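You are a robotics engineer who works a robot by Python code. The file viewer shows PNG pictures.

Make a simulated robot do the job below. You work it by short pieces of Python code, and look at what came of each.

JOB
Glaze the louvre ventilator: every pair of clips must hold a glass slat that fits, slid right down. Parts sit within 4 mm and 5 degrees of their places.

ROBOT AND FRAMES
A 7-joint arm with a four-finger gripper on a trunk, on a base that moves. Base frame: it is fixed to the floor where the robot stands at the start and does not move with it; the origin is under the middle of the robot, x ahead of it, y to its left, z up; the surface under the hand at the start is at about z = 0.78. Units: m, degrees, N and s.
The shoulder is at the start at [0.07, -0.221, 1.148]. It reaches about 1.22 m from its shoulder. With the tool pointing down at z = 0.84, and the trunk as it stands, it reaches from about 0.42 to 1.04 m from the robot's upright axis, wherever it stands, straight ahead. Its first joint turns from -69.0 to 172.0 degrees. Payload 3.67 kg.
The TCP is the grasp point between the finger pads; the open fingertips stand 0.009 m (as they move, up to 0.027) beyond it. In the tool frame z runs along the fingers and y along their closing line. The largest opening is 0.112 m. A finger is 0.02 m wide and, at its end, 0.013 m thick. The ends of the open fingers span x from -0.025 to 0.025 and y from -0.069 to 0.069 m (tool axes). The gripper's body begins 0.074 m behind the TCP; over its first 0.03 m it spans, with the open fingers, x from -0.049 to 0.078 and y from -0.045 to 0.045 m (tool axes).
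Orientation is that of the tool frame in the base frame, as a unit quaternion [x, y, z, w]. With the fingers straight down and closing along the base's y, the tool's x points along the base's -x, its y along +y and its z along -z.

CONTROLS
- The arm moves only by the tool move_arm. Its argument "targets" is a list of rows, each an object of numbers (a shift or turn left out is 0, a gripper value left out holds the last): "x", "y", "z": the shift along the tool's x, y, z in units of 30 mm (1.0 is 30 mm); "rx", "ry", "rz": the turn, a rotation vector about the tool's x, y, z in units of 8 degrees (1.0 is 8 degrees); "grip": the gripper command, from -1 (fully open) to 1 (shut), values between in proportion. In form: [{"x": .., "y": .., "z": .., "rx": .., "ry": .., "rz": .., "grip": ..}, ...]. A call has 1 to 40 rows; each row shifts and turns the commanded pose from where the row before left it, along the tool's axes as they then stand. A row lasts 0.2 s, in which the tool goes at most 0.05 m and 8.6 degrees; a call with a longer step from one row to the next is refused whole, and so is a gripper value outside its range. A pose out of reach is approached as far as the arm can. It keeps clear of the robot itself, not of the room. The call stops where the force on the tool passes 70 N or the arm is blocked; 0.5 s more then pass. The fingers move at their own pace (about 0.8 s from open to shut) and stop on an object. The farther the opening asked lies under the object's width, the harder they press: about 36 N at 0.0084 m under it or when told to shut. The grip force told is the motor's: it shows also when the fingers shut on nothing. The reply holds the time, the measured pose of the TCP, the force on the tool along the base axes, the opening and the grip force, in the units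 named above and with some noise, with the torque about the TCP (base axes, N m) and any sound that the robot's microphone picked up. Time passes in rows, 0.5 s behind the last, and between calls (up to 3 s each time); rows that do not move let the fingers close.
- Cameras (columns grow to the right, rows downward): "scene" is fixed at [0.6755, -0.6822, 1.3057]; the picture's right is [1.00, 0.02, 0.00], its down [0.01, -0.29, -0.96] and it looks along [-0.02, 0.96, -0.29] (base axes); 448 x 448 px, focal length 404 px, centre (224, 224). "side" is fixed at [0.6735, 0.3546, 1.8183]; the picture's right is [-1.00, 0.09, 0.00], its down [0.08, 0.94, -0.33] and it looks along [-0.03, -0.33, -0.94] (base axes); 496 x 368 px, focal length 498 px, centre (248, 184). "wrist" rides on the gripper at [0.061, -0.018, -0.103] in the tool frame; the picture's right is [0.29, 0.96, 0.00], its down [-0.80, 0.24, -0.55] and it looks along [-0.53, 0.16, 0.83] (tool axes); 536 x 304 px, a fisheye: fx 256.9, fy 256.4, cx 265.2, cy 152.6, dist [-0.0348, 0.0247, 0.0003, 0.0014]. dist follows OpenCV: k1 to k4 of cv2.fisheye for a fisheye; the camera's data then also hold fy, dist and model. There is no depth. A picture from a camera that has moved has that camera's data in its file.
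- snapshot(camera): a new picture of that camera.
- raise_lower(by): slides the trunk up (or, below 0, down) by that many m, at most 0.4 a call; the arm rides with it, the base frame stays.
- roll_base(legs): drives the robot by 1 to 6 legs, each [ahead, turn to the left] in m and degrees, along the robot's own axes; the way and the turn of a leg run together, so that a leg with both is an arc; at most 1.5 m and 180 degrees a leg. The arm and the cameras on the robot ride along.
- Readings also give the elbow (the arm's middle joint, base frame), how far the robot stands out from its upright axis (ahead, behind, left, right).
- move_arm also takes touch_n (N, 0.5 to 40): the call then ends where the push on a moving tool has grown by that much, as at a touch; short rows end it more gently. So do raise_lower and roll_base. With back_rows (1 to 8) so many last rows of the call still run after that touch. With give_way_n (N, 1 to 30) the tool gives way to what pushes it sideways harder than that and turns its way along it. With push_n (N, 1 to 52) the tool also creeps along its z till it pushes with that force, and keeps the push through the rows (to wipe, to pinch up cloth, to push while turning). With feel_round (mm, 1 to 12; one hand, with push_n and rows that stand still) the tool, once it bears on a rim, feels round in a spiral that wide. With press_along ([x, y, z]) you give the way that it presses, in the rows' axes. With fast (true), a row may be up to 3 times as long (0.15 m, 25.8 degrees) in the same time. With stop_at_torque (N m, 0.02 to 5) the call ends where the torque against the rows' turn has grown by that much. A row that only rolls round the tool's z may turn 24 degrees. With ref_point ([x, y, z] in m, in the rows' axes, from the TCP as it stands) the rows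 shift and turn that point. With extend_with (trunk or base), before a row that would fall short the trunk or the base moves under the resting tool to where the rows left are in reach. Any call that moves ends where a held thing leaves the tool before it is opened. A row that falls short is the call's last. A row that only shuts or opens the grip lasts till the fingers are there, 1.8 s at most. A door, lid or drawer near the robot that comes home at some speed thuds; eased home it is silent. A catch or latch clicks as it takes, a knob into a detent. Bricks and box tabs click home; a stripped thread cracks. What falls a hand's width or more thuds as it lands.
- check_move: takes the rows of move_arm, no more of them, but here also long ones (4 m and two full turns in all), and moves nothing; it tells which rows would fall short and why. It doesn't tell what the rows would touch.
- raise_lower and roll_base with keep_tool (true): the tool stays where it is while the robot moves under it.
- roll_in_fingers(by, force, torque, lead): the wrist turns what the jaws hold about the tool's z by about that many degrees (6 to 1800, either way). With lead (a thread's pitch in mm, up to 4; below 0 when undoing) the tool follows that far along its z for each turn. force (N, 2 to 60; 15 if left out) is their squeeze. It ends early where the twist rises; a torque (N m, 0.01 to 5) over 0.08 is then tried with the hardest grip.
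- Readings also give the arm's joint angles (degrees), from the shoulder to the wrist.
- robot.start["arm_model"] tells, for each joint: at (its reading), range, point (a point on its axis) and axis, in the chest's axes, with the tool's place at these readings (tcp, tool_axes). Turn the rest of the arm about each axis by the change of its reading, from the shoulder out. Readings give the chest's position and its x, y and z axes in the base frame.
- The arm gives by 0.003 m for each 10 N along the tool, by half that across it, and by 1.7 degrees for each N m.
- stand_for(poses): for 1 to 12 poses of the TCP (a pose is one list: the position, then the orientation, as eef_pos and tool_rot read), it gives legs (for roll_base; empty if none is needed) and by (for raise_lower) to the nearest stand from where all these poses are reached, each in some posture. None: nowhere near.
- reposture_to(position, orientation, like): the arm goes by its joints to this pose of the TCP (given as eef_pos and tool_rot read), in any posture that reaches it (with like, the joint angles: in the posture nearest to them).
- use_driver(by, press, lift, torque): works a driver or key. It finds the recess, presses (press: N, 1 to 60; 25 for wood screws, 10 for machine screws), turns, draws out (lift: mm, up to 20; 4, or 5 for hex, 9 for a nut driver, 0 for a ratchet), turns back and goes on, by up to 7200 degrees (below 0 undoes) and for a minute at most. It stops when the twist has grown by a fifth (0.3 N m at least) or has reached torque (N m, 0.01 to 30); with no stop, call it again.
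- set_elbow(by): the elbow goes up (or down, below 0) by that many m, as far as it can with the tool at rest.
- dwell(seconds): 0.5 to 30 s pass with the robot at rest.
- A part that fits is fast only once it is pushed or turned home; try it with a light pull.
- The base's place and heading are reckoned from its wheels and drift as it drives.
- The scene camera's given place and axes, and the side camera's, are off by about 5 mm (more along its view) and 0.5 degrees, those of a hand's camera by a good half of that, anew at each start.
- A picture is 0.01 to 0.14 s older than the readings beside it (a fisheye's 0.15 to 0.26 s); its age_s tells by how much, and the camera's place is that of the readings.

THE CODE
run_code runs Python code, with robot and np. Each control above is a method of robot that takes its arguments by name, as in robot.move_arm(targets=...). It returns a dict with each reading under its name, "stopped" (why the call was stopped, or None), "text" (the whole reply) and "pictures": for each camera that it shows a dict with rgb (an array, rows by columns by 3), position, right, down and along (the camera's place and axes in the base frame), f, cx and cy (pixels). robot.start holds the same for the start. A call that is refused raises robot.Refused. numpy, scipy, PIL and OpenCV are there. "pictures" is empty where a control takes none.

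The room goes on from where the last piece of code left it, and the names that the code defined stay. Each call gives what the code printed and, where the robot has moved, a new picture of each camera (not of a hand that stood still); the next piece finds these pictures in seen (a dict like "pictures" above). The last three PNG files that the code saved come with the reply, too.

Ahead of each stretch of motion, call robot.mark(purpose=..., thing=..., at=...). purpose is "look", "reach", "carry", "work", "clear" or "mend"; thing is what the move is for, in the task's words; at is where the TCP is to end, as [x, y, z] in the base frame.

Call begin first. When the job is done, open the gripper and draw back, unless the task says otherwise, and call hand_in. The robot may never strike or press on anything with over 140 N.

Request:
begin()

```text
The code runs in /workdir/runs/start0.
time: 0.0
eef_pos: [0.6659, -0.0132, 1.1838]
tool_rot: [-0.001, 1.0, 0.0, 0.0]
ft_force: [0.1, 0.0, 0.0]
ft_torque: [-0.02, -0.06, 0.01]
grip_width: 0.1122
grasp_force: 0.1
joint angles: [161.3, -4.4, 19.9, 102.8, -2.7, -58.2, 21.7]
elbow: [0.2696, -0.1695, 1.6288]
trunk travel left (down, up): [-0.596, 0.244]
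robot x, y, heading: [-0.0009, 0.0021, 0.1]
stands out: [0.73, 0.28, 0.3, 0.3]
chest position: [0.0006, 0.0, 1.1477]
chest axes: [[1.0, 0.0, -0.0001], [0.0, 1.0, 0.0002], [0.0001, -0.0002, 1.0]]
at 0 s; pictures: scene, wrist, side
```

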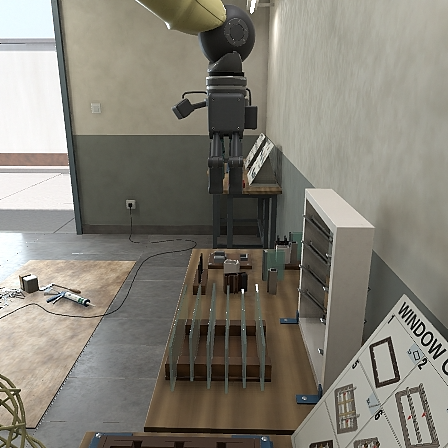

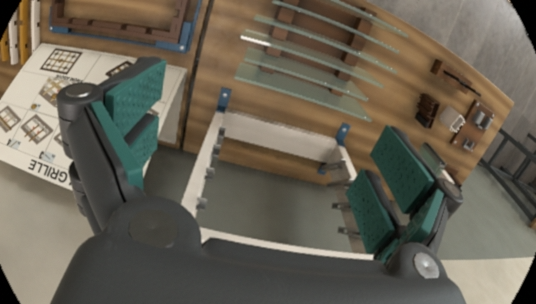

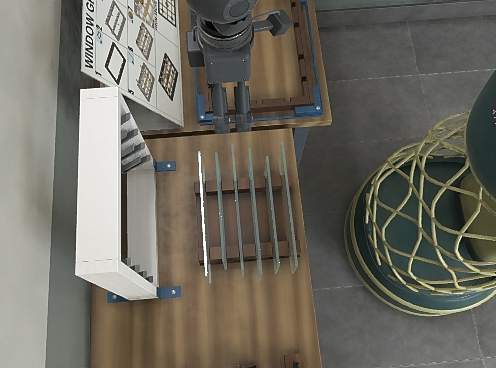

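```python
from PIL import Image
import cv2, os
print(os.getcwd(), os.listdir('.'))
S=robot.start
print(S.keys())
for k,p in S['pictures'].items():
    print(k,{a:(b if a!='rgb' else b.shape) for a,b in p.items()})
print(S['arm_model'])
def crop(p,box,s,name):
    im=Image.fromarray(p['rgb'] if isinstance(p,dict) else p).crop(box)
    im=im.resize((im.width*s,im.height*s),Image.BICUBIC); im.save(name)
crop(S['pictures']['scene'],(140,170,400,440),4,'a.png')
crop(S['pictures']['side'],(60,70,330,330),4,'b.png')
crop(S['pictures']['wrist'],(150,0,450,280),4,'c.png')
```

```text
/workdir/runs/start0 ['now.json', '.link', '.new', '.mark', '.shown', 'printed.txt', 'pics']
dict_keys(['stopped', 'text', 'time', 'eef_pos', 'tool_rot', 'ft_force', 'ft_torque', 'grip_width', 'grasp_force', 'joint angles', 'elbow', 'trunk travel left (down, up)', 'robot x, y, heading', 'stands out', 'chest position', 'chest axes', 'pictures', 'arm_model'])
scene {'position': array([ 0.6755, -0.6822,  1.3057]), 'right': array([0.9998, 0.0175, 0.    ]), 'down': array([ 0.0051, -0.2934, -0.956 ]), 'along': array([-0.0168,  0.9558, -0.2935]), 'f': 403.6, 'cx': 224.0, 'cy': 224.0, 'age_s': 0.096, 'rgb': (448, 448, 3)}
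wrist {'position': array([ 0.6046, -0.0323,  1.2873]), 'right': array([-0.2897,  0.9571,  0.    ]), 'down': array([0.7965, 0.2411, 0.5545]), 'along': array([ 0.5307,  0.1607, -0.8322]), 'f': 256.9, 'cx': 265.2, 'cy': 152.6, 'fy': 256.4, 'dist': array([-0.0348,  0.0247,  0.0003,  0.0014]), 'model': 'fisheye', 'age_s': 0.224, 'rgb': (304, 536, 3)}
side {'position': array([0.6735, 0.3546, 1.8183]), 'right': array([-0.9962,  0.0876,  0.    ]), 'down': array([ 0.0827,  0.9409, -0.3284]), 'along': array([-0.0288, -0.3271, -0.9445]), 'f': 498.2, 'cx': 248.0, 'cy': 184.0, 'age_s': 0.067, 'rgb': (368, 496, 3)}
{'at': [161.33, -4.44, 19.9, 102.84, -2.7, -58.15, 21.67], 'range': [[-66.0, 170.0], [-23.0, 147.0], [-147.0, 147.0], [2.0, 144.0], [-164.0, 164.0], [-115.0, 115.0], [-172.0, 172.0]], 'point': [[0.0698, -0.136, 0.0001], [0.0698, -0.2213, 0.0001], [0.1196, -0.2092, 0.1475], [0.2679, -0.1686, 0.4794], [0.4078, -0.1149, 0.4294], [0.6655, -0.0126, 0.2572], [0.6655, -0.0126, 0.2022]], 'axis': [[0.0, -1.0, 0.0002], [0.9475, -0.0001, -0.3199], [0.3189, 0.0775, 0.9446], [-0.3457, 0.9375, 0.0398], [0.7895, 0.3135, -0.5276], [0.3692, -0.9294, 0.0002], [0.0001, -0.0001, -1.0]], 'slides': [False, False, False, False, False, False, False], 'tcp': [0.6655, -0.0126, 0.0357], 'tool_axes': [[-1.0, 0.0001, -0.0001], [0.0001, 1.0, -0.0001], [0.0001, -0.0001, -1.0]]}
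at 0 s; pictures: a.png, b.png, c.png
```

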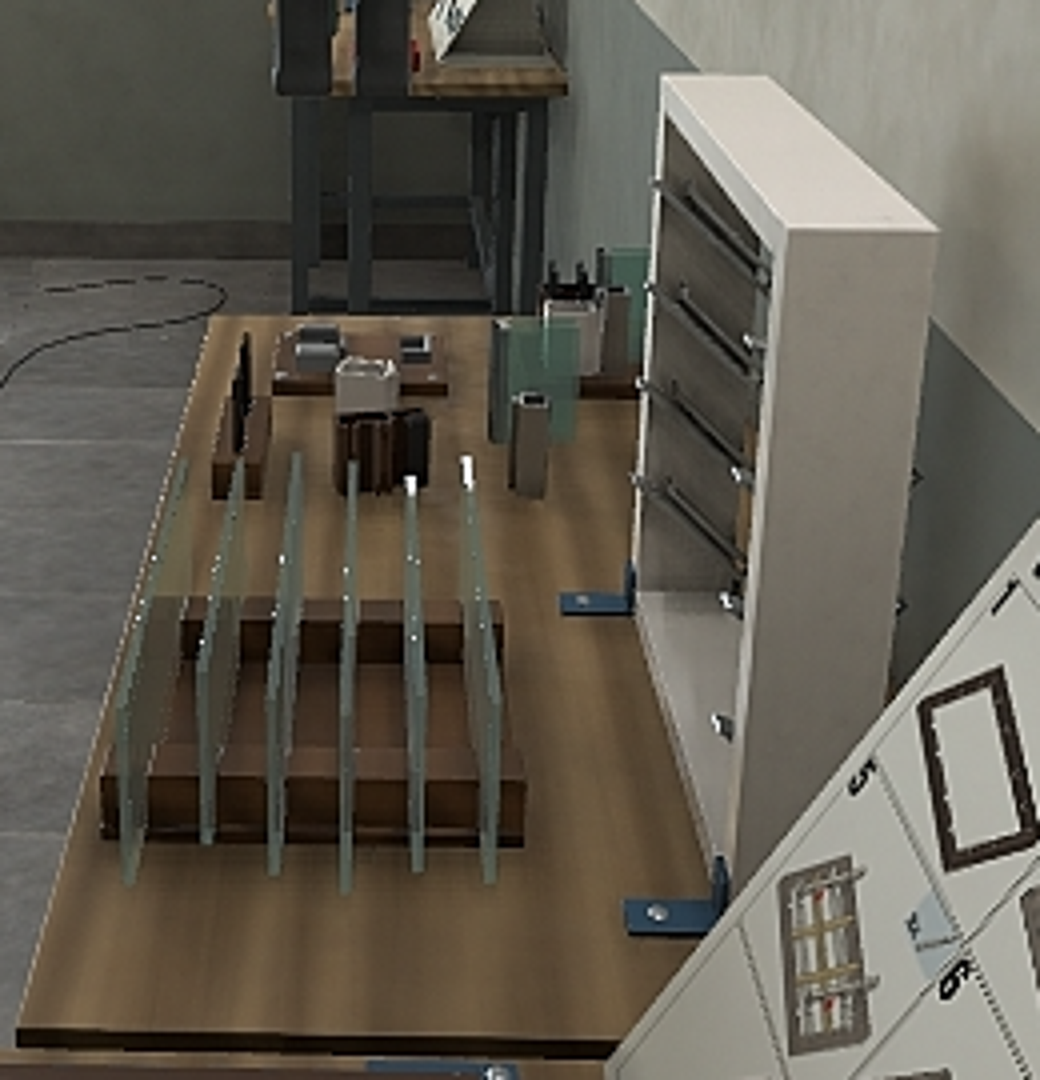

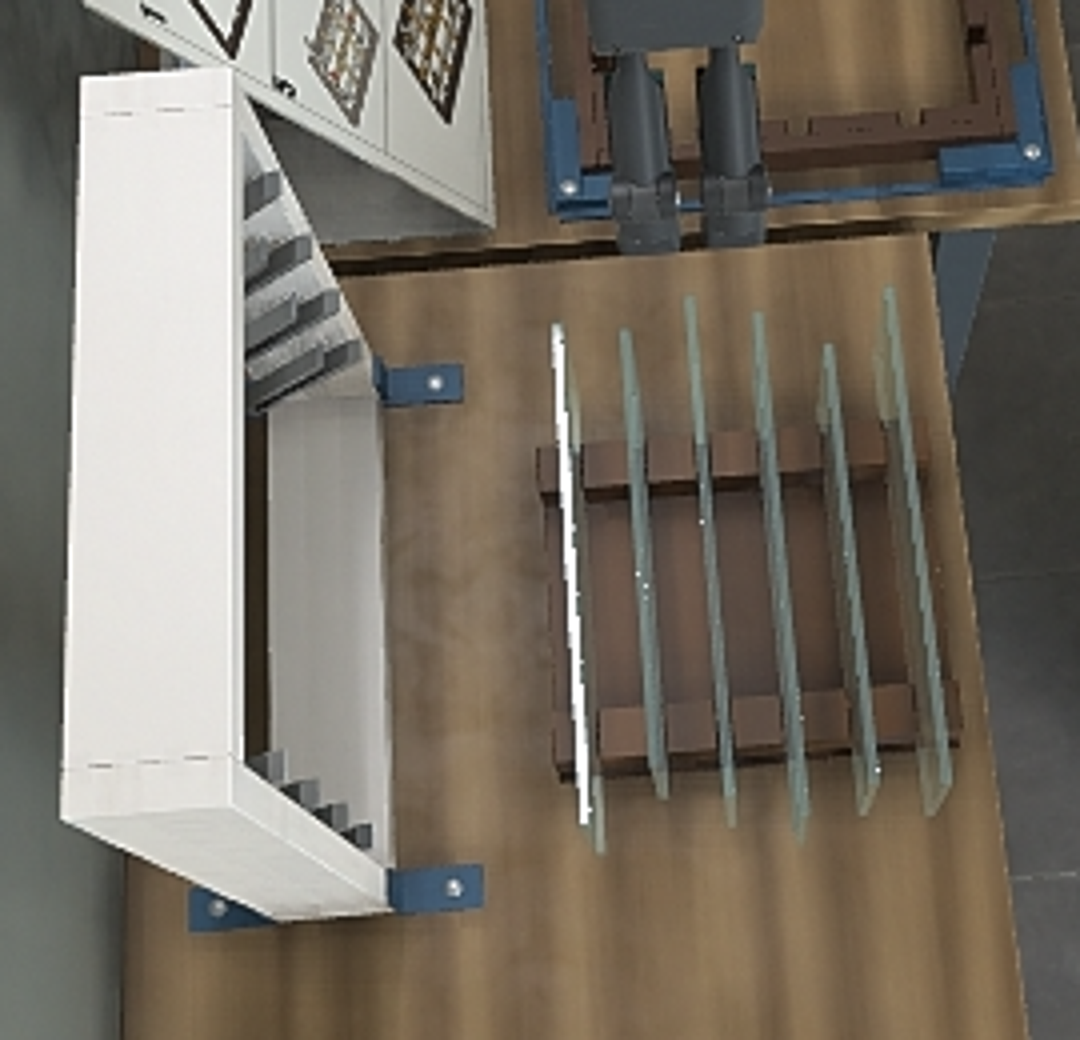

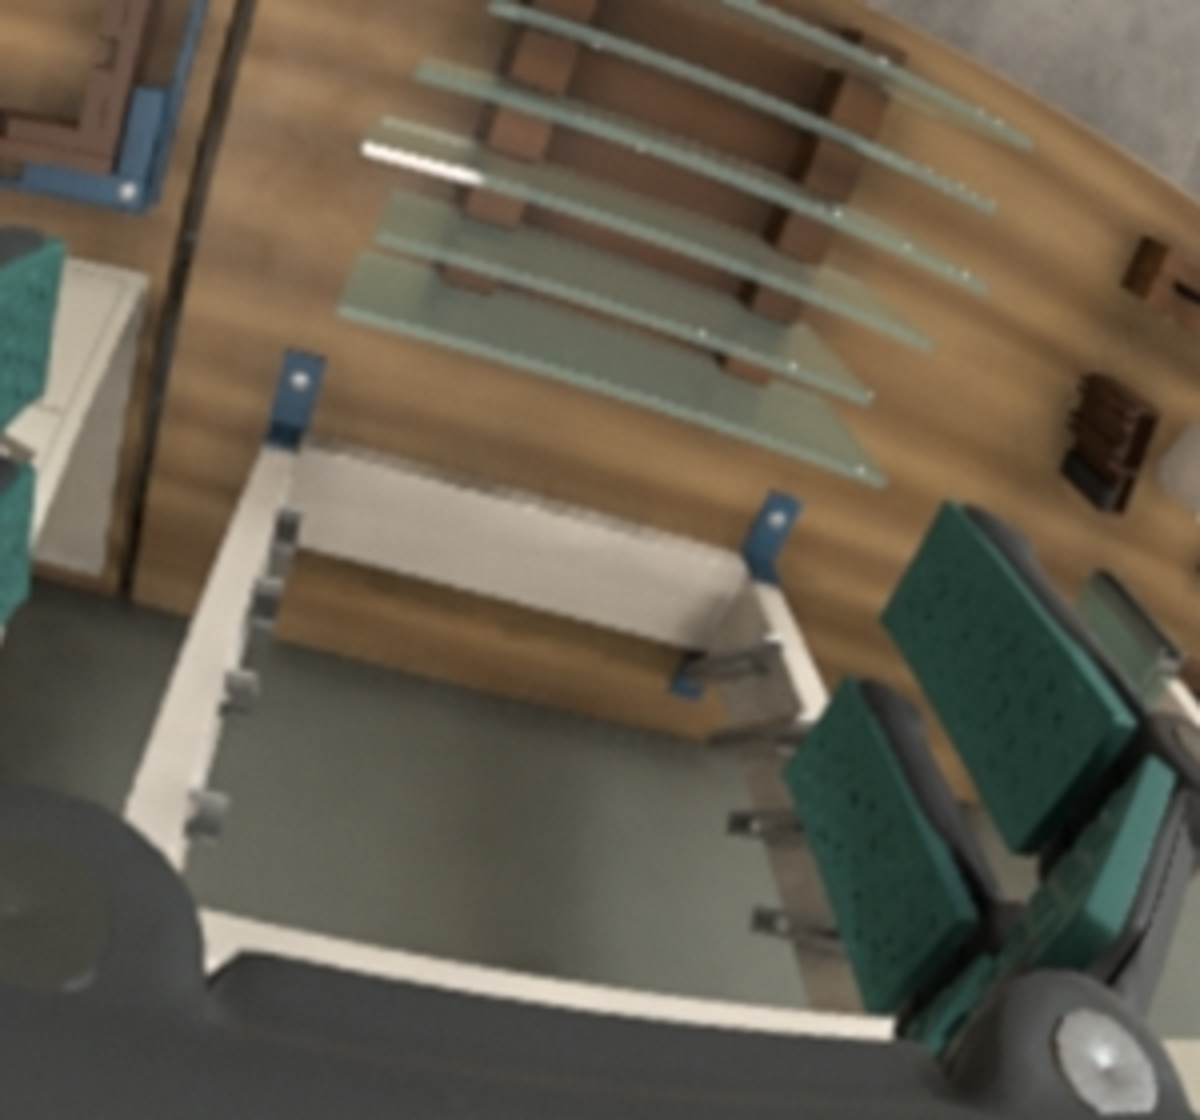

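```python
def avg(cam,n=8):
    ps=[robot.snapshot(camera=cam)['pictures'][cam] for _ in range(n)]
    p=dict(ps[-1]); p['rgbf']=np.mean([q['rgb'].astype(float) for q in ps],0); p['rgb']=np.clip(p['rgbf']+.5,0,255).astype(np.uint8)
    for k in ['position','right','down','along']: p[k]=np.mean([q[k] for q in ps],0)
    return p
r=robot.snapshot(camera='scene'); print(r['text'])
A0={c:avg(c) for c in ['scene','side','wrist']}
from PIL import ImageDraw
def cropg(p,box,s,name,step=10,gain=1.0,gamma=1.0,pts=None,lines=None):
    a=p['rgbf'] if 'rgbf' in p else p['rgb'].astype(float)
    a=np.clip(255*((a/255*gain).clip(0,1))**gamma,0,255).astype(np.uint8)
    im=Image.fromarray(a).crop(box)
    im=im.resize((im.width*s,im.height*s),Image.BICUBIC)
    d=ImageDraw.Draw(im)
    for x in range((box[0]//step+1)*step,box[2],step):
        d.line([((x-box[0])*s,0),((x-box[0])*s,8)],fill='yellow'); d.text(((x-box[0])*s+2,8),str(x),fill='yellow')
    for y in range((box[1]//step+1)*step,box[3],step):
        d.line([(0,(y-box[1])*s),(8,(y-box[1])*s)],fill='yellow'); d.text((10,(y-box[1])*s-4),str(y),fill='yellow')
    if pts is not None:
        for u,v in pts:
            x,y=(u-box[0])*s,(v-box[1])*s
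            d.ellipse([x-2,y-2,x+2,y+2],outline='red')
    if lines is not None:
        for L in lines:
            col='red'
            if isinstance(L,tuple): L,col=L
            d.line([((u-box[0])*s,(v-box[1])*s) for u,v in L],fill=col)
    im.save(name)
cropg(A0['scene'],(290,180,380,300),10,'a.png',gamma=.7)
cropg(A0['scene'],(275,280,380,410),9,'b.png',gamma=.7)
cropg(A0['side'],(110,80,185,185),11,'c.png')
print(robot.snapshot(camera='scene')['text'])
```

```text
taken
taken
at 0 s; pictures: a.png, b.png, c.png
```

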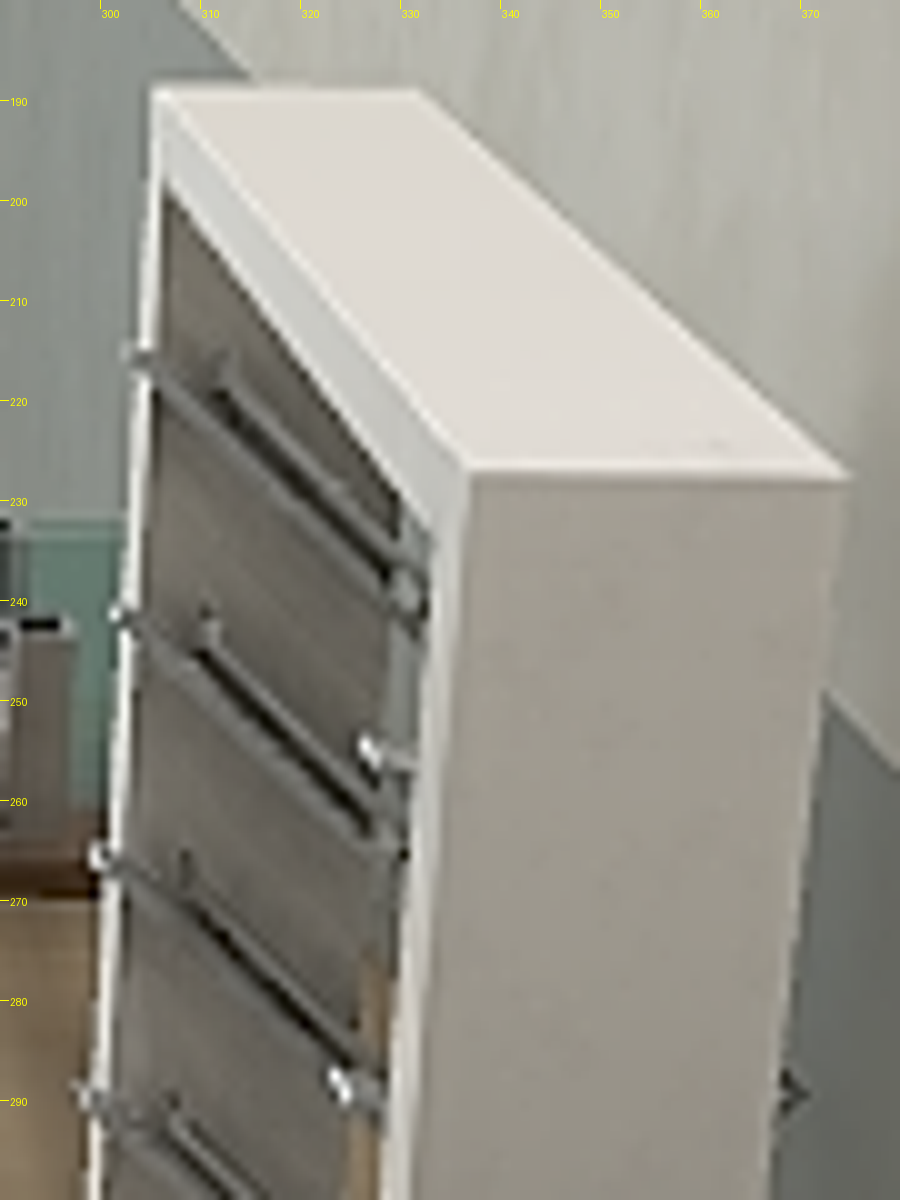

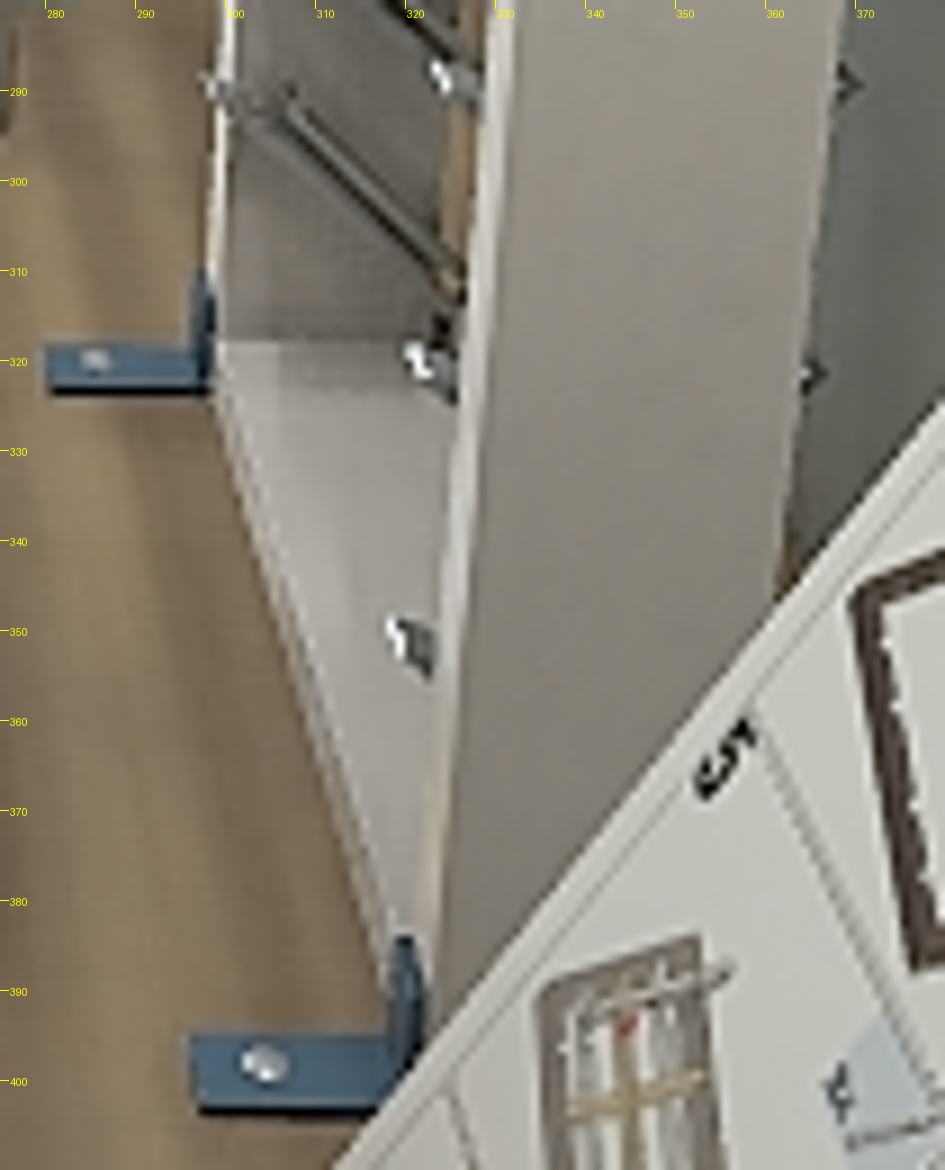

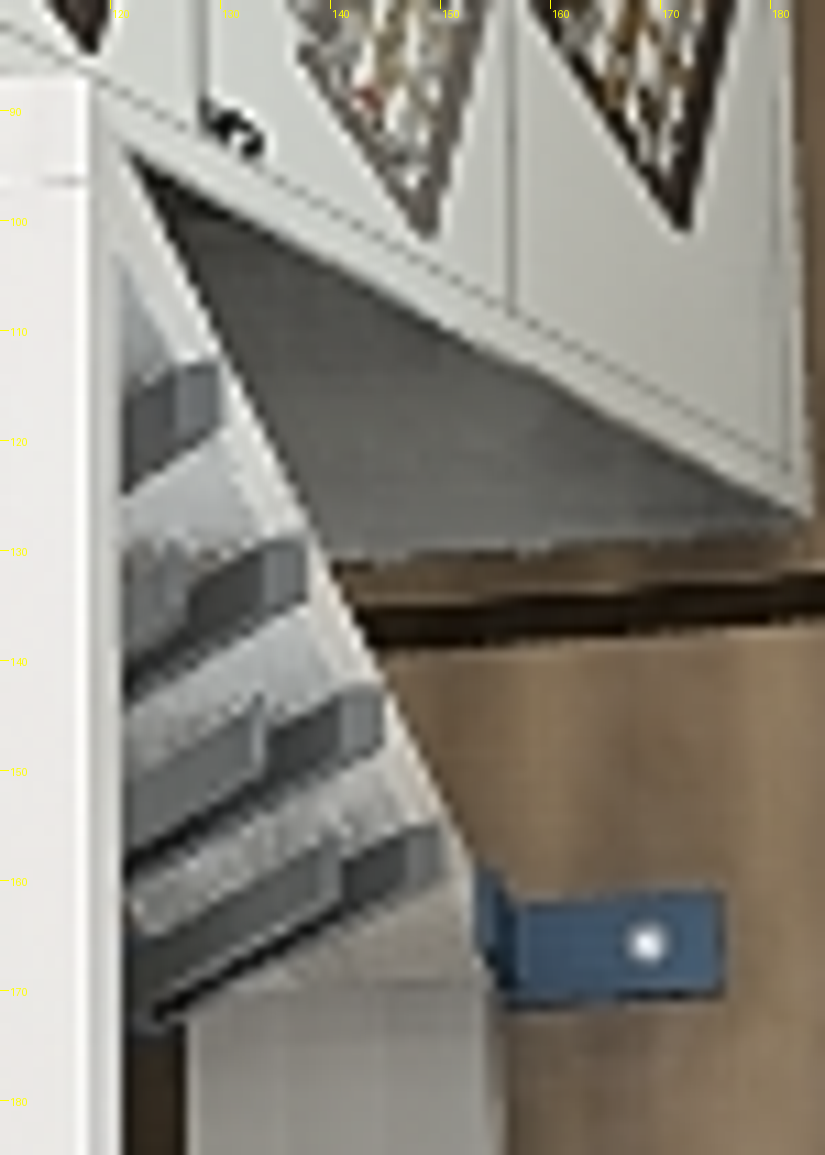

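```python
cropg(A0['scene'],(160,275,280,400),9,'a.png',gamma=.8)
cropg(A0['side'],(188,135,308,210),9,'b.png')
cropg(A0['side'],(188,225,308,295),9,'c.png')
```

```text
at 0 s; pictures: a.png, b.png, c.png
```

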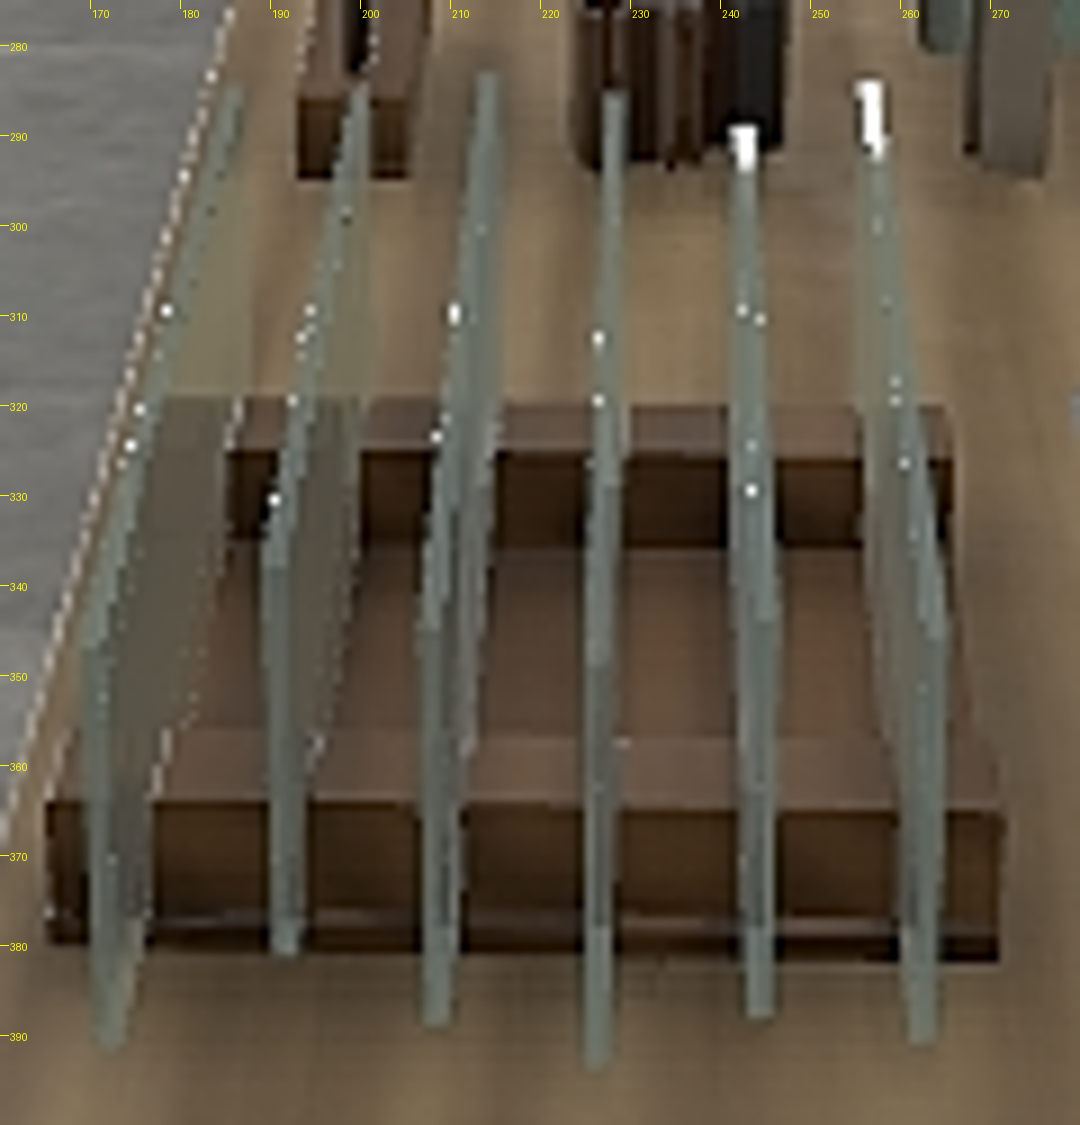

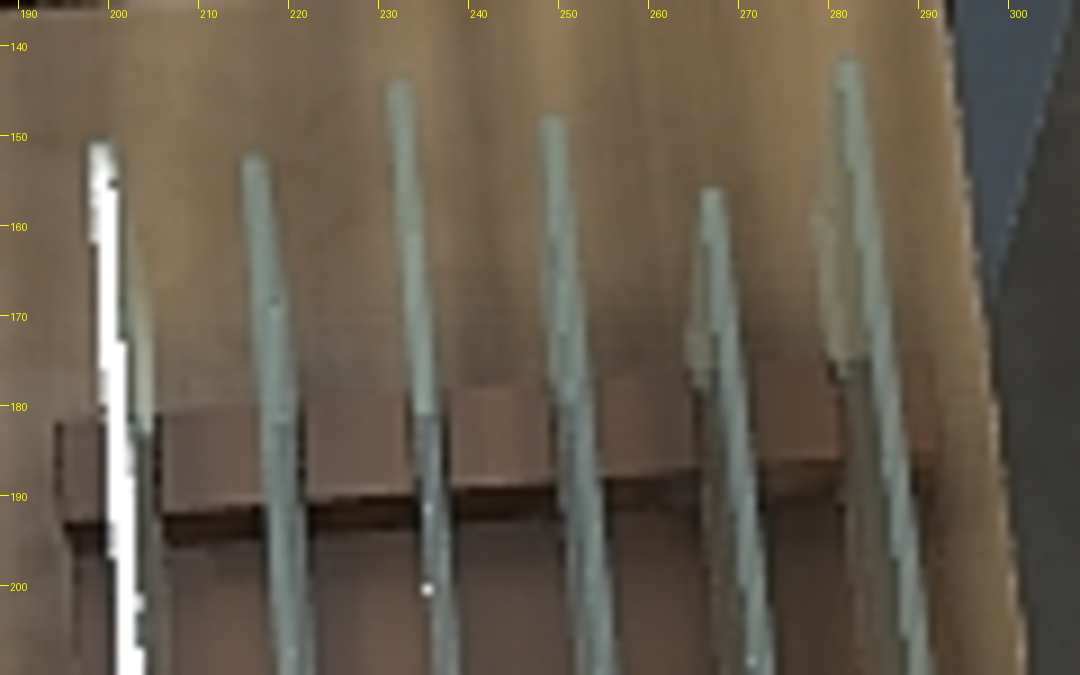

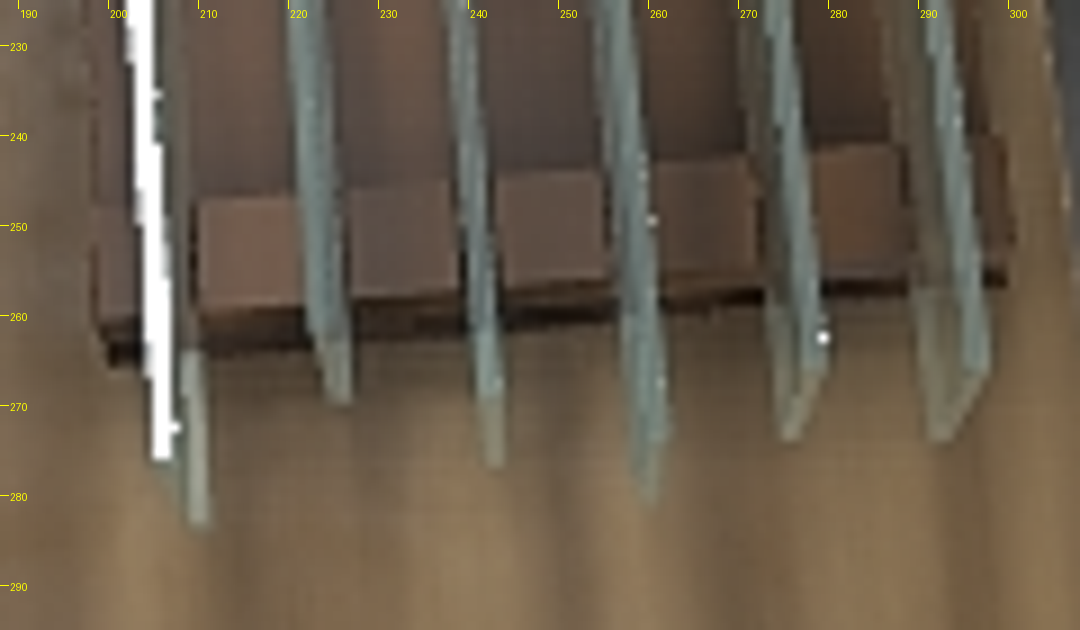

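```python
cropg(A0['side'],(68,245,188,310),9,'a.png')
cropg(A0['side'],(68,78,138,120),12,'b.png')
cropg(A0['wrist'],(210,0,420,150),6,'c.png')
```

```text
at 0 s; pictures: a.png, b.png, c.png
```

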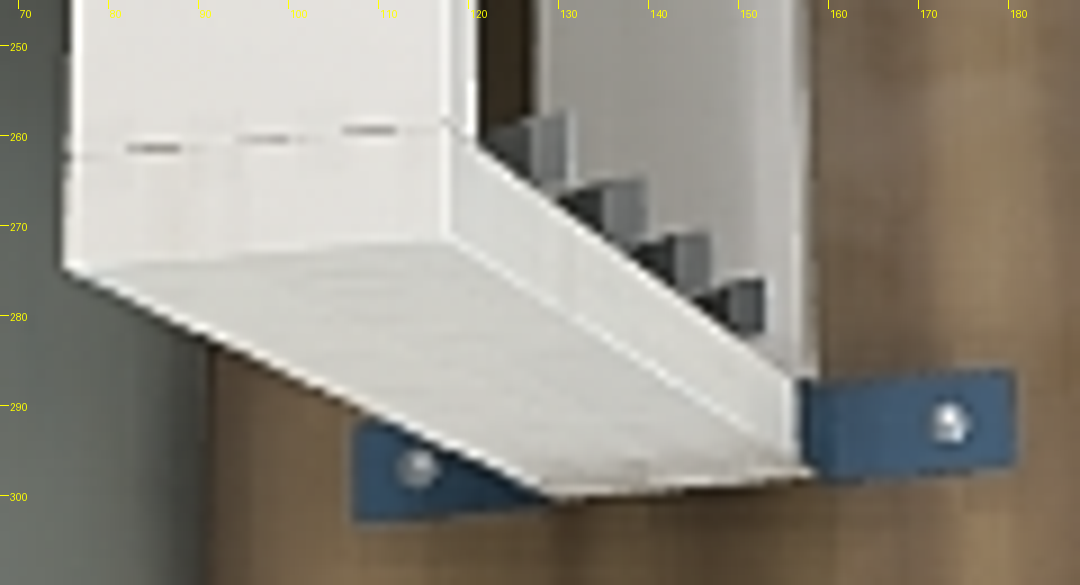

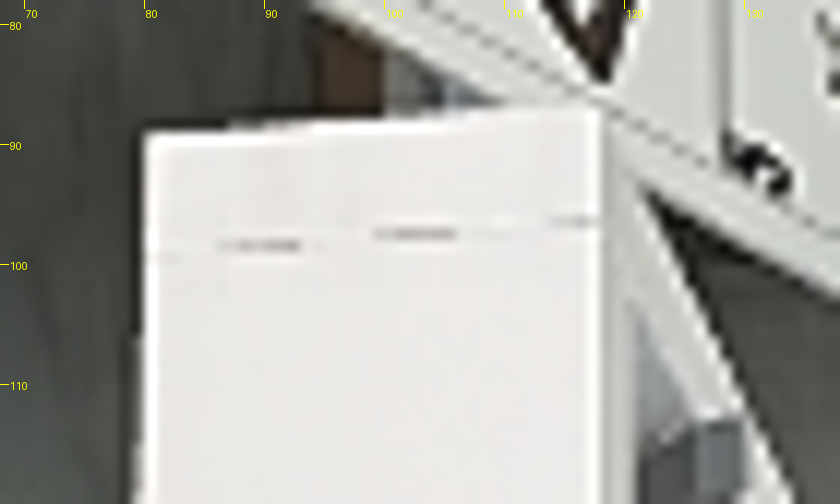

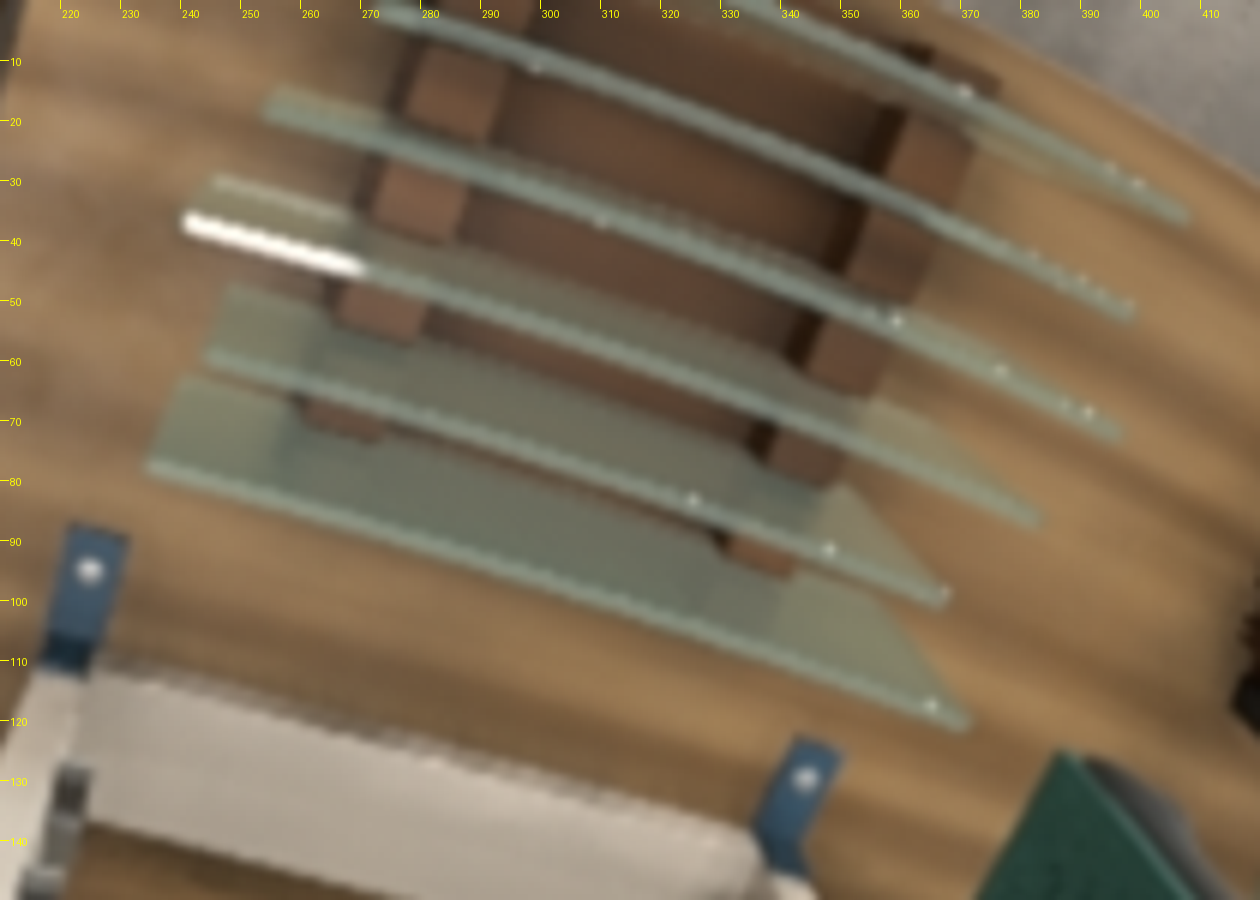

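```python
from scipy.spatial.transform import Rotation as Rot
from scipy.optimize import least_squares
np.set_printoptions(precision=4,suppress=True,linewidth=160)
def camR(p): 
    M=np.array([p['right'],p['down'],p['along']]).T
    u,s,vt=np.linalg.svd(M); return u@vt
def proj(p,X,d=None):
    X=np.atleast_2d(X); R=camR(p); c=np.array(p['position'],float)
    if d is not None:
        c=c+R@d[:3]; R=R@Rot.from_rotvec(d[3:6]).as_matrix()
    Y=(X-c)@R
    if p.get('model')=='fisheye':
        r=np.hypot(Y[:,0],Y[:,1]); th=np.arctan2(r,Y[:,2]); k=p['dist']
        td=th*(1+k[0]*th**2+k[1]*th**4+k[2]*th**6+k[3]*th**8)
        return np.c_[p['cx']+.5+p['f']*td*Y[:,0]/r,p['cy']+.5+p['fy']*td*Y[:,1]/r]
    return np.c_[p['cx']+p['f']*Y[:,0]/Y[:,2],p['cy']+p['f']*Y[:,1]/Y[:,2]]
def ray(p,uv,d=None):
    R=camR(p); c=np.array(p['position'],float)
    if d is not None:
        c=c+R@d[:3]; R=R@Rot.from_rotvec(d[3:6]).as_matrix()
    if p.get('model')=='fisheye':
        a=(uv[0]-.5-p['cx'])/p['f']; b=(uv[1]-.5-p['cy'])/p['fy']; td=np.hypot(a,b); th=td;k=p['dist']
        for _ in range(30): th=td/(1+k[0]*th**2+k[1]*th**4+k[2]*th**6+k[3]*th**8)
        v=np.array([a/td*np.sin(th),b/td*np.sin(th),np.cos(th)])
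    else:
        v=np.array([(uv[0]-p['cx'])/p['f'],(uv[1]-p['cy'])/p['f'],1]); v/=np.linalg.norm(v)
    return c,R@v
def tri(obs):
    A=np.zeros((3,3));b=np.zeros(3)
    for o in obs:
        c,v=ray(*o); M=np.eye(3)-np.outer(v,v); A+=M;b+=M@c
    X=np.linalg.solve(A,b)
    return X,[ (proj(o[0],X,o[2] if len(o)>2 else None)[0]-o[1]).round(1) for o in obs]
W=lambda x,y:(x/6+210,y/6)
OBS={
's0p':dict(scene=(185.8,284.8),side=(296.7,266.8),wrist=W(1190,217)),
's1p':dict(scene=(199.8,284.8),side=(278.6,266.7),wrist=W(1136,314)),
's2p':dict(scene=(214.1,283.0),side=(261.2,273.9),wrist=W(1122,435)),
's3p':dict(scene=(228.3,285.0),side=(242.3,269.4),wrist=W(1041,521)),
's4p':dict(scene=(242.6,288.9),side=(223.5,262.5),wrist=W(948,601)),
's5p':dict(scene=(256.6,284.0),side=(206,276.1),wrist=W(970,723)),
's0m':dict(scene=(170.6,346.7),side=(282.3,141.6)),
's1m':dict(scene=(190.4,337.8),side=(267.1,155.9)),
's2m':dict(scene=(208,344.8),side=(249.6,147.9),wrist=W(263,113)),
's3m':dict(scene=(226.4,348.9),side=(232.4,143.9),wrist=W(183,221)),
's4m':dict(scene=(245.2,343.9),side=(216.2,152),wrist=W(204,355)),
's5m':dict(scene=(263.9,345.9),side=(199.1,150.8),wrist=W(146,465)),
'scr_m':dict(scene=(275+263/9,280+1063/9),side=(110+647/11,80+942/11),wrist=W(89,570)),
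'scr_p':dict(scene=(275+95/9,280+359/9),side=(68+949/9,245+423/9),wrist=W(806,778)),
'ftf_m':dict(scene=(290+470/10,180+472/10),side=(68+603/12,78+104/12)),
'ftb_m':dict(scene=(290+852/10,180+475/10),side=(68+143/12,78+133/12)),
'ftf_p':dict(scene=(290+152/10,180+89/10),side=(68+447/9,245+238/9)),
'ftb_p':dict(scene=(290+418/10,180+90/10),side=(68+63/9,245+268/9)),
}
for k,o in OBS.items():
    print(k,*tri([(A0[c],np.array(uv)) for c,uv in o.items()]))
cropg(A0['wrist'],(175,100,255,250),8,'a.png')
cropg(A0['wrist'],(305,115,385,265),8,'b.png',gamma=.8)
```

```text
s0p [0.5664 0.2048 0.882 ] [array([-0.6, -1. ]), array([1.1, 1.1]), array([-2.6,  0.6])]
s1p [0.6004 0.2014 0.8831] [array([-0.6, -0.7]), array([1. , 0.8]), array([-2.1,  0.9])]
s2p [0.6347 0.2126 0.8835] [array([-0.5, -1. ]), array([0.8, 1.2]), array([-2.4,  0.2])]
s3p [0.6692 0.2007 0.8834] [array([-0.5, -0.7]), array([0.8, 1. ]), array([-2. ,  0.4])]
s4p [0.7034 0.1845 0.8814] [array([-0.3, -0.7]), array([0.8, 1.1]), array([-2. ,  0.3])]
s5p [0.7374 0.2082 0.8837] [array([-0.5, -1. ]), array([1. , 1.5]), array([-2.6,  0.3])]
s0m [ 0.5677 -0.0551  0.882 ] [array([-0.5, -0. ]), array([-0.4,  0.1])]
s1m [ 0.6012 -0.0264  0.8821] [array([-0.1, -0. ]), array([-0.1,  0. ])]
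s2m [ 0.6344 -0.0451  0.8809] [array([-0.4, -0.5]), array([0.3, 1.1]), array([-1.8,  0.4])]
s3m [ 0.6683 -0.057   0.8807] [array([-0.3, -0.4]), array([0.5, 1.1]), array([-1.8,  0.5])]
s4m [ 0.7025 -0.0418  0.8813] [array([-0.2, -0.4]), array([0.5, 1.1]), array([-1.8,  0.4])]
s5m [ 0.7367 -0.0481  0.8814] [array([ 0.1, -0.3]), array([0.7, 0.8]), array([-1.2,  0.3])]
scr_m [ 0.8129 -0.0617  0.7802] [array([ 0.1, -0.2]), array([0.7, 0.8]), array([-1. ,  0.3])]
scr_p [0.8136 0.2176 0.7805] [array([-0.2, -0.6]), array([0.6, 1. ]), array([-1.5,  0. ])]
ftf_m [ 0.8441 -0.0719  1.1143] [array([ 0.6, -0.2]), array([0.6, 0.1])]
ftb_m [ 0.9045 -0.0723  1.1145] [array([ 1. , -0.3]), array([1. , 0.3])]
ftf_p [0.8459 0.2245 1.1123] [array([ 0.5, -0.1]), array([0.8, 0.1])]
ftb_p [0.906  0.224  1.1124] [array([ 0.4, -0.1]), array([0.7, 0.1])]
at 0 s; pictures: a.png, b.png
```

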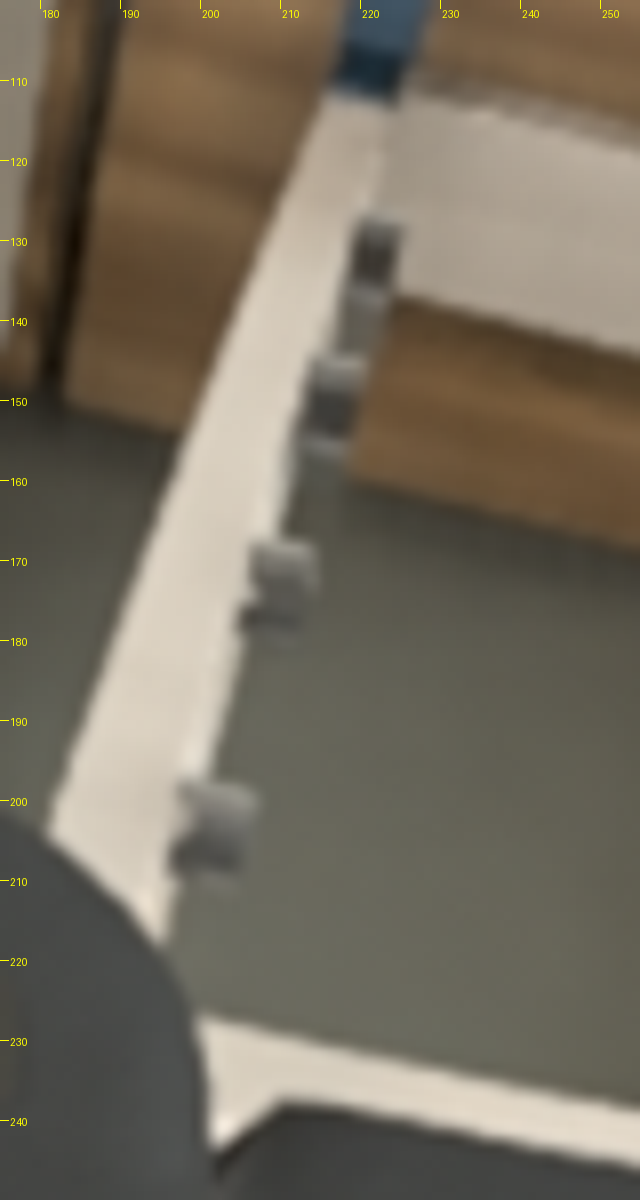

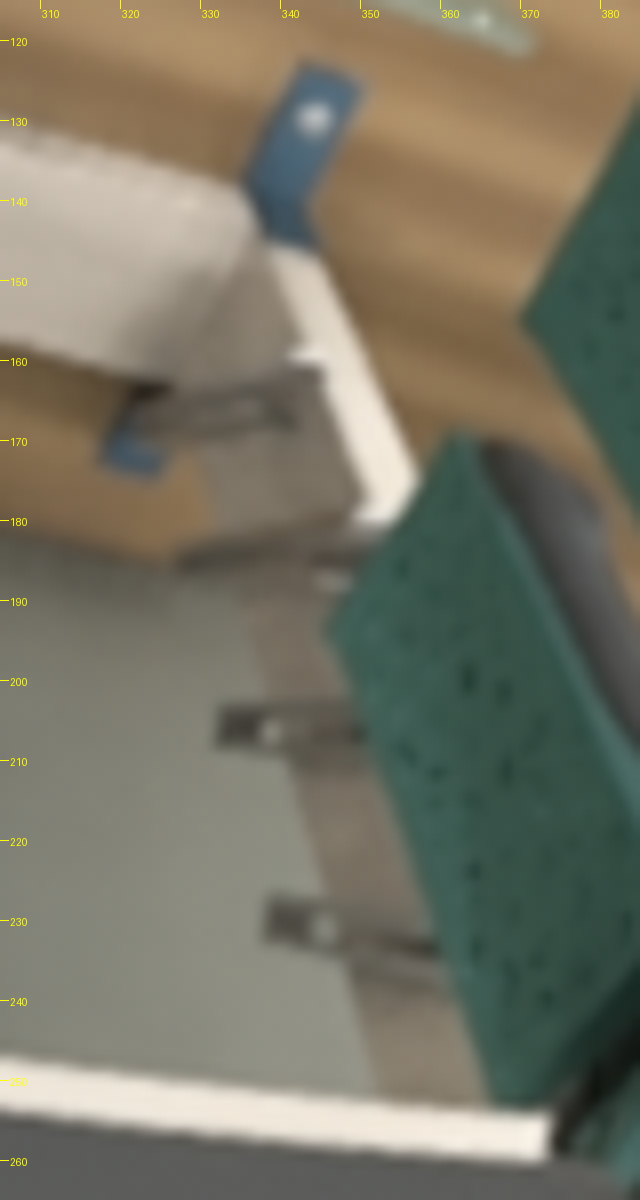

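```python
OBS.update({
'c4m':dict(scene=(326.3,254.3),side=(129.7,115.7),wrist=(175+217/8,100+783/8)),
'c3m':dict(scene=(323.6,288.1),side=(137.7,131.5),wrist=(175+283/8,100+542/8)),
'c2m':dict(scene=(320.9,319.6),side=(144.5,144.7),wrist=(175+338/8,100+355/8)),
'c1m':dict(scene=(318.6,350.3),side=(150,157.3),wrist=(175+380/8,100+215/8)),
'c4p':dict(scene=(303.0,215.1),side=(130.8,261)),
'c3p':dict(scene=(301.4,241.0),side=(139.5,268.3)),
'c2p':dict(scene=(299.4,265.1),side=(146.8,273.8)),
'c1p':dict(scene=(298.0,289.1),side=(153,278.8),wrist=(305+308/8,115+350/8)),
})
names=list(OBS); cams=['scene','side','wrist']
X0=np.array([tri([(A0[c],np.array(uv)) for c,uv in OBS[k].items()])[0] for k in names])
def res(v):
    D={c:v[6*i:6*i+6] for i,c in enumerate(cams)}; X=dict(zip(names,v[18:].reshape(-1,3))); r=[]
    for k in names:
        for c,uv in OBS[k].items(): r+=list((proj(A0[c],X[k],D[c])[0]-uv)/.4)
    for c in cams:
        s=.55 if c=='wrist' else 1
        r+=list(D[c]/(s*np.array([.003,.003,.005,.005,.005,.005])))
    zs=np.array([X[k][2] for k in names if k[0]=='s' and k[1].isdigit()]); r+=list((zs-zs.mean())/.0002)
    zs=np.array([X[k][2] for k in names if k[:2]=='ft']); r+=list((zs-zs.mean())/.0001)
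    for s in 'mp':
        P=np.array([X['c%d%s'%(i,s)] for i in range(1,5)]); r+=list(((P-P.mean(0))[:,:2]/.0001).ravel()); r+=list(np.diff(P[:,2],2)/.0001)
    for i in range(1,5): r.append((X['c%dm'%i][2]-X['c%dp'%i][2])/.0001)
    r.append((X['scr_m'][2]-X['scr_p'][2])/.0001)
    return np.array(r)
o=least_squares(res,np.r_[np.zeros(18),X0.ravel()],x_scale=.001)
D={c:o.x[6*i:6*i+6] for i,c in enumerate(cams)}; X=dict(zip(names,o.x[18:].reshape(-1,3)))
print(o.cost,len(o.fun),D)
for k in names: print(k,X[k])
for i in range(6): print(i,np.linalg.norm(X['s%dp'%i]-X['s%dm'%i]),(X['s%dp'%i]+X['s%dm'%i])/2)
def onplane(p,uv,ax,val,d=None):
    c,v=ray(p,uv,d); return c+v*(val-c[ax])/v[ax]
for i,uv in enumerate([(172.2,391.4),(191.8,381.3),(208.4,389),(226.3,393.6),(244.4,388.1),(262.4,391)]):
    print('bottom',i,onplane(A0['scene'],uv,1,X['s%dm'%i][1],D['scene']))
for a,b in [((311.5,219.8),(329,237.3)),((309.8,245),(327,262.7)),((308.5,270.5),(325,287)),((306.3,293.3),(323.3,311))]:
    Pa,Pb=[onplane(A0['scene'],q,1,.195,D['scene']) for q in (a,b)]
    print(Pa,Pb,np.degrees(np.arctan2(Pa[2]-Pb[2],Pb[0]-Pa[0])))
cropg(A0['scene'],(165,60,265,200),8,'a.png',gamma=.6)
cropg(A0['side'],(180,0,300,140),8,'b.png',gamma=.6)
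cropg(A0['scene'],(295,208,340,275),18,'c.png',gamma=.7,step=5)
```

```text
31.413808948239744 197 {'scene': array([ 0.    , -0.0028, -0.0021,  0.0008, -0.0011,  0.001 ]), 'side': array([ 0.0017, -0.0008, -0.0009, -0.0041,  0.0004,  0.0009]), 'wrist': array([-0.    , -0.0001,  0.0032, -0.0011, -0.0016, -0.0005])}
s0p [0.5662 0.2064 0.8829]
s1p [0.6001 0.2031 0.8829]
s2p [0.6344 0.2145 0.883 ]
s3p [0.669  0.2025 0.883 ]
s4p [0.703  0.1857 0.8829]
s5p [0.7372 0.21   0.883 ]
s0m [ 0.566  -0.051   0.8829]
s1m [ 0.5996 -0.0223  0.8829]
s2m [ 0.6342 -0.0429  0.8829]
s3m [ 0.6679 -0.0548  0.8829]
s4m [ 0.702  -0.0396  0.8829]
s5m [ 0.7361 -0.0461  0.8829]
scr_m [ 0.8124 -0.0597  0.7811]
scr_p [0.8133 0.2191 0.7811]
ftf_m [ 0.8431 -0.0686  1.1158]
ftb_m [ 0.9036 -0.0694  1.1159]
ftf_p [0.8447 0.2272 1.1158]
ftb_p [0.9046 0.2265 1.1158]
c4m [ 0.8363 -0.0446  1.0603]
c3m [ 0.8363 -0.0446  0.9981]
c2m [ 0.8363 -0.0446  0.9358]
c1m [ 0.8363 -0.0446  0.8736]
c4p [0.8379 0.2033 1.0603]
c3p [0.8379 0.2033 0.9981]
c2p [0.8379 0.2033 0.9358]
c1p [0.8379 0.2033 0.8736]
0 0.25742470285801117 [0.5661 0.0777 0.8829]
1 0.225411784276525 [0.5999 0.0904 0.8829]
2 0.2573913215779335 [0.6343 0.0858 0.8829]
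3 0.2572364149877861 [0.6684 0.0738 0.8829]
4 0.225369735760464 [0.7025 0.073  0.8829]
5 0.2560723743151809 [0.7367 0.0819 0.883 ]
bottom 0 [ 0.5658 -0.051   0.7855]
bottom 1 [ 0.6001 -0.0223  0.7858]
bottom 2 [ 0.6336 -0.0429  0.7852]
bottom 3 [ 0.6677 -0.0548  0.785 ]
bottom 4 [ 0.702  -0.0396  0.7855]
bottom 5 [ 0.7357 -0.0461  0.7847]
[0.8569 0.195  1.0509] [0.8994 0.195  1.0093] 44.3861251597015
[0.8568 0.195  0.9904] [0.8994 0.195  0.9467] 45.678698489892795
[0.8576 0.195  0.9267] [0.8993 0.195  0.8844] 45.431461336807686
[0.8559 0.195  0.8675] [0.8997 0.195  0.8205] 47.02436982960629
at 0 s; pictures: a.png, b.png, c.png
```

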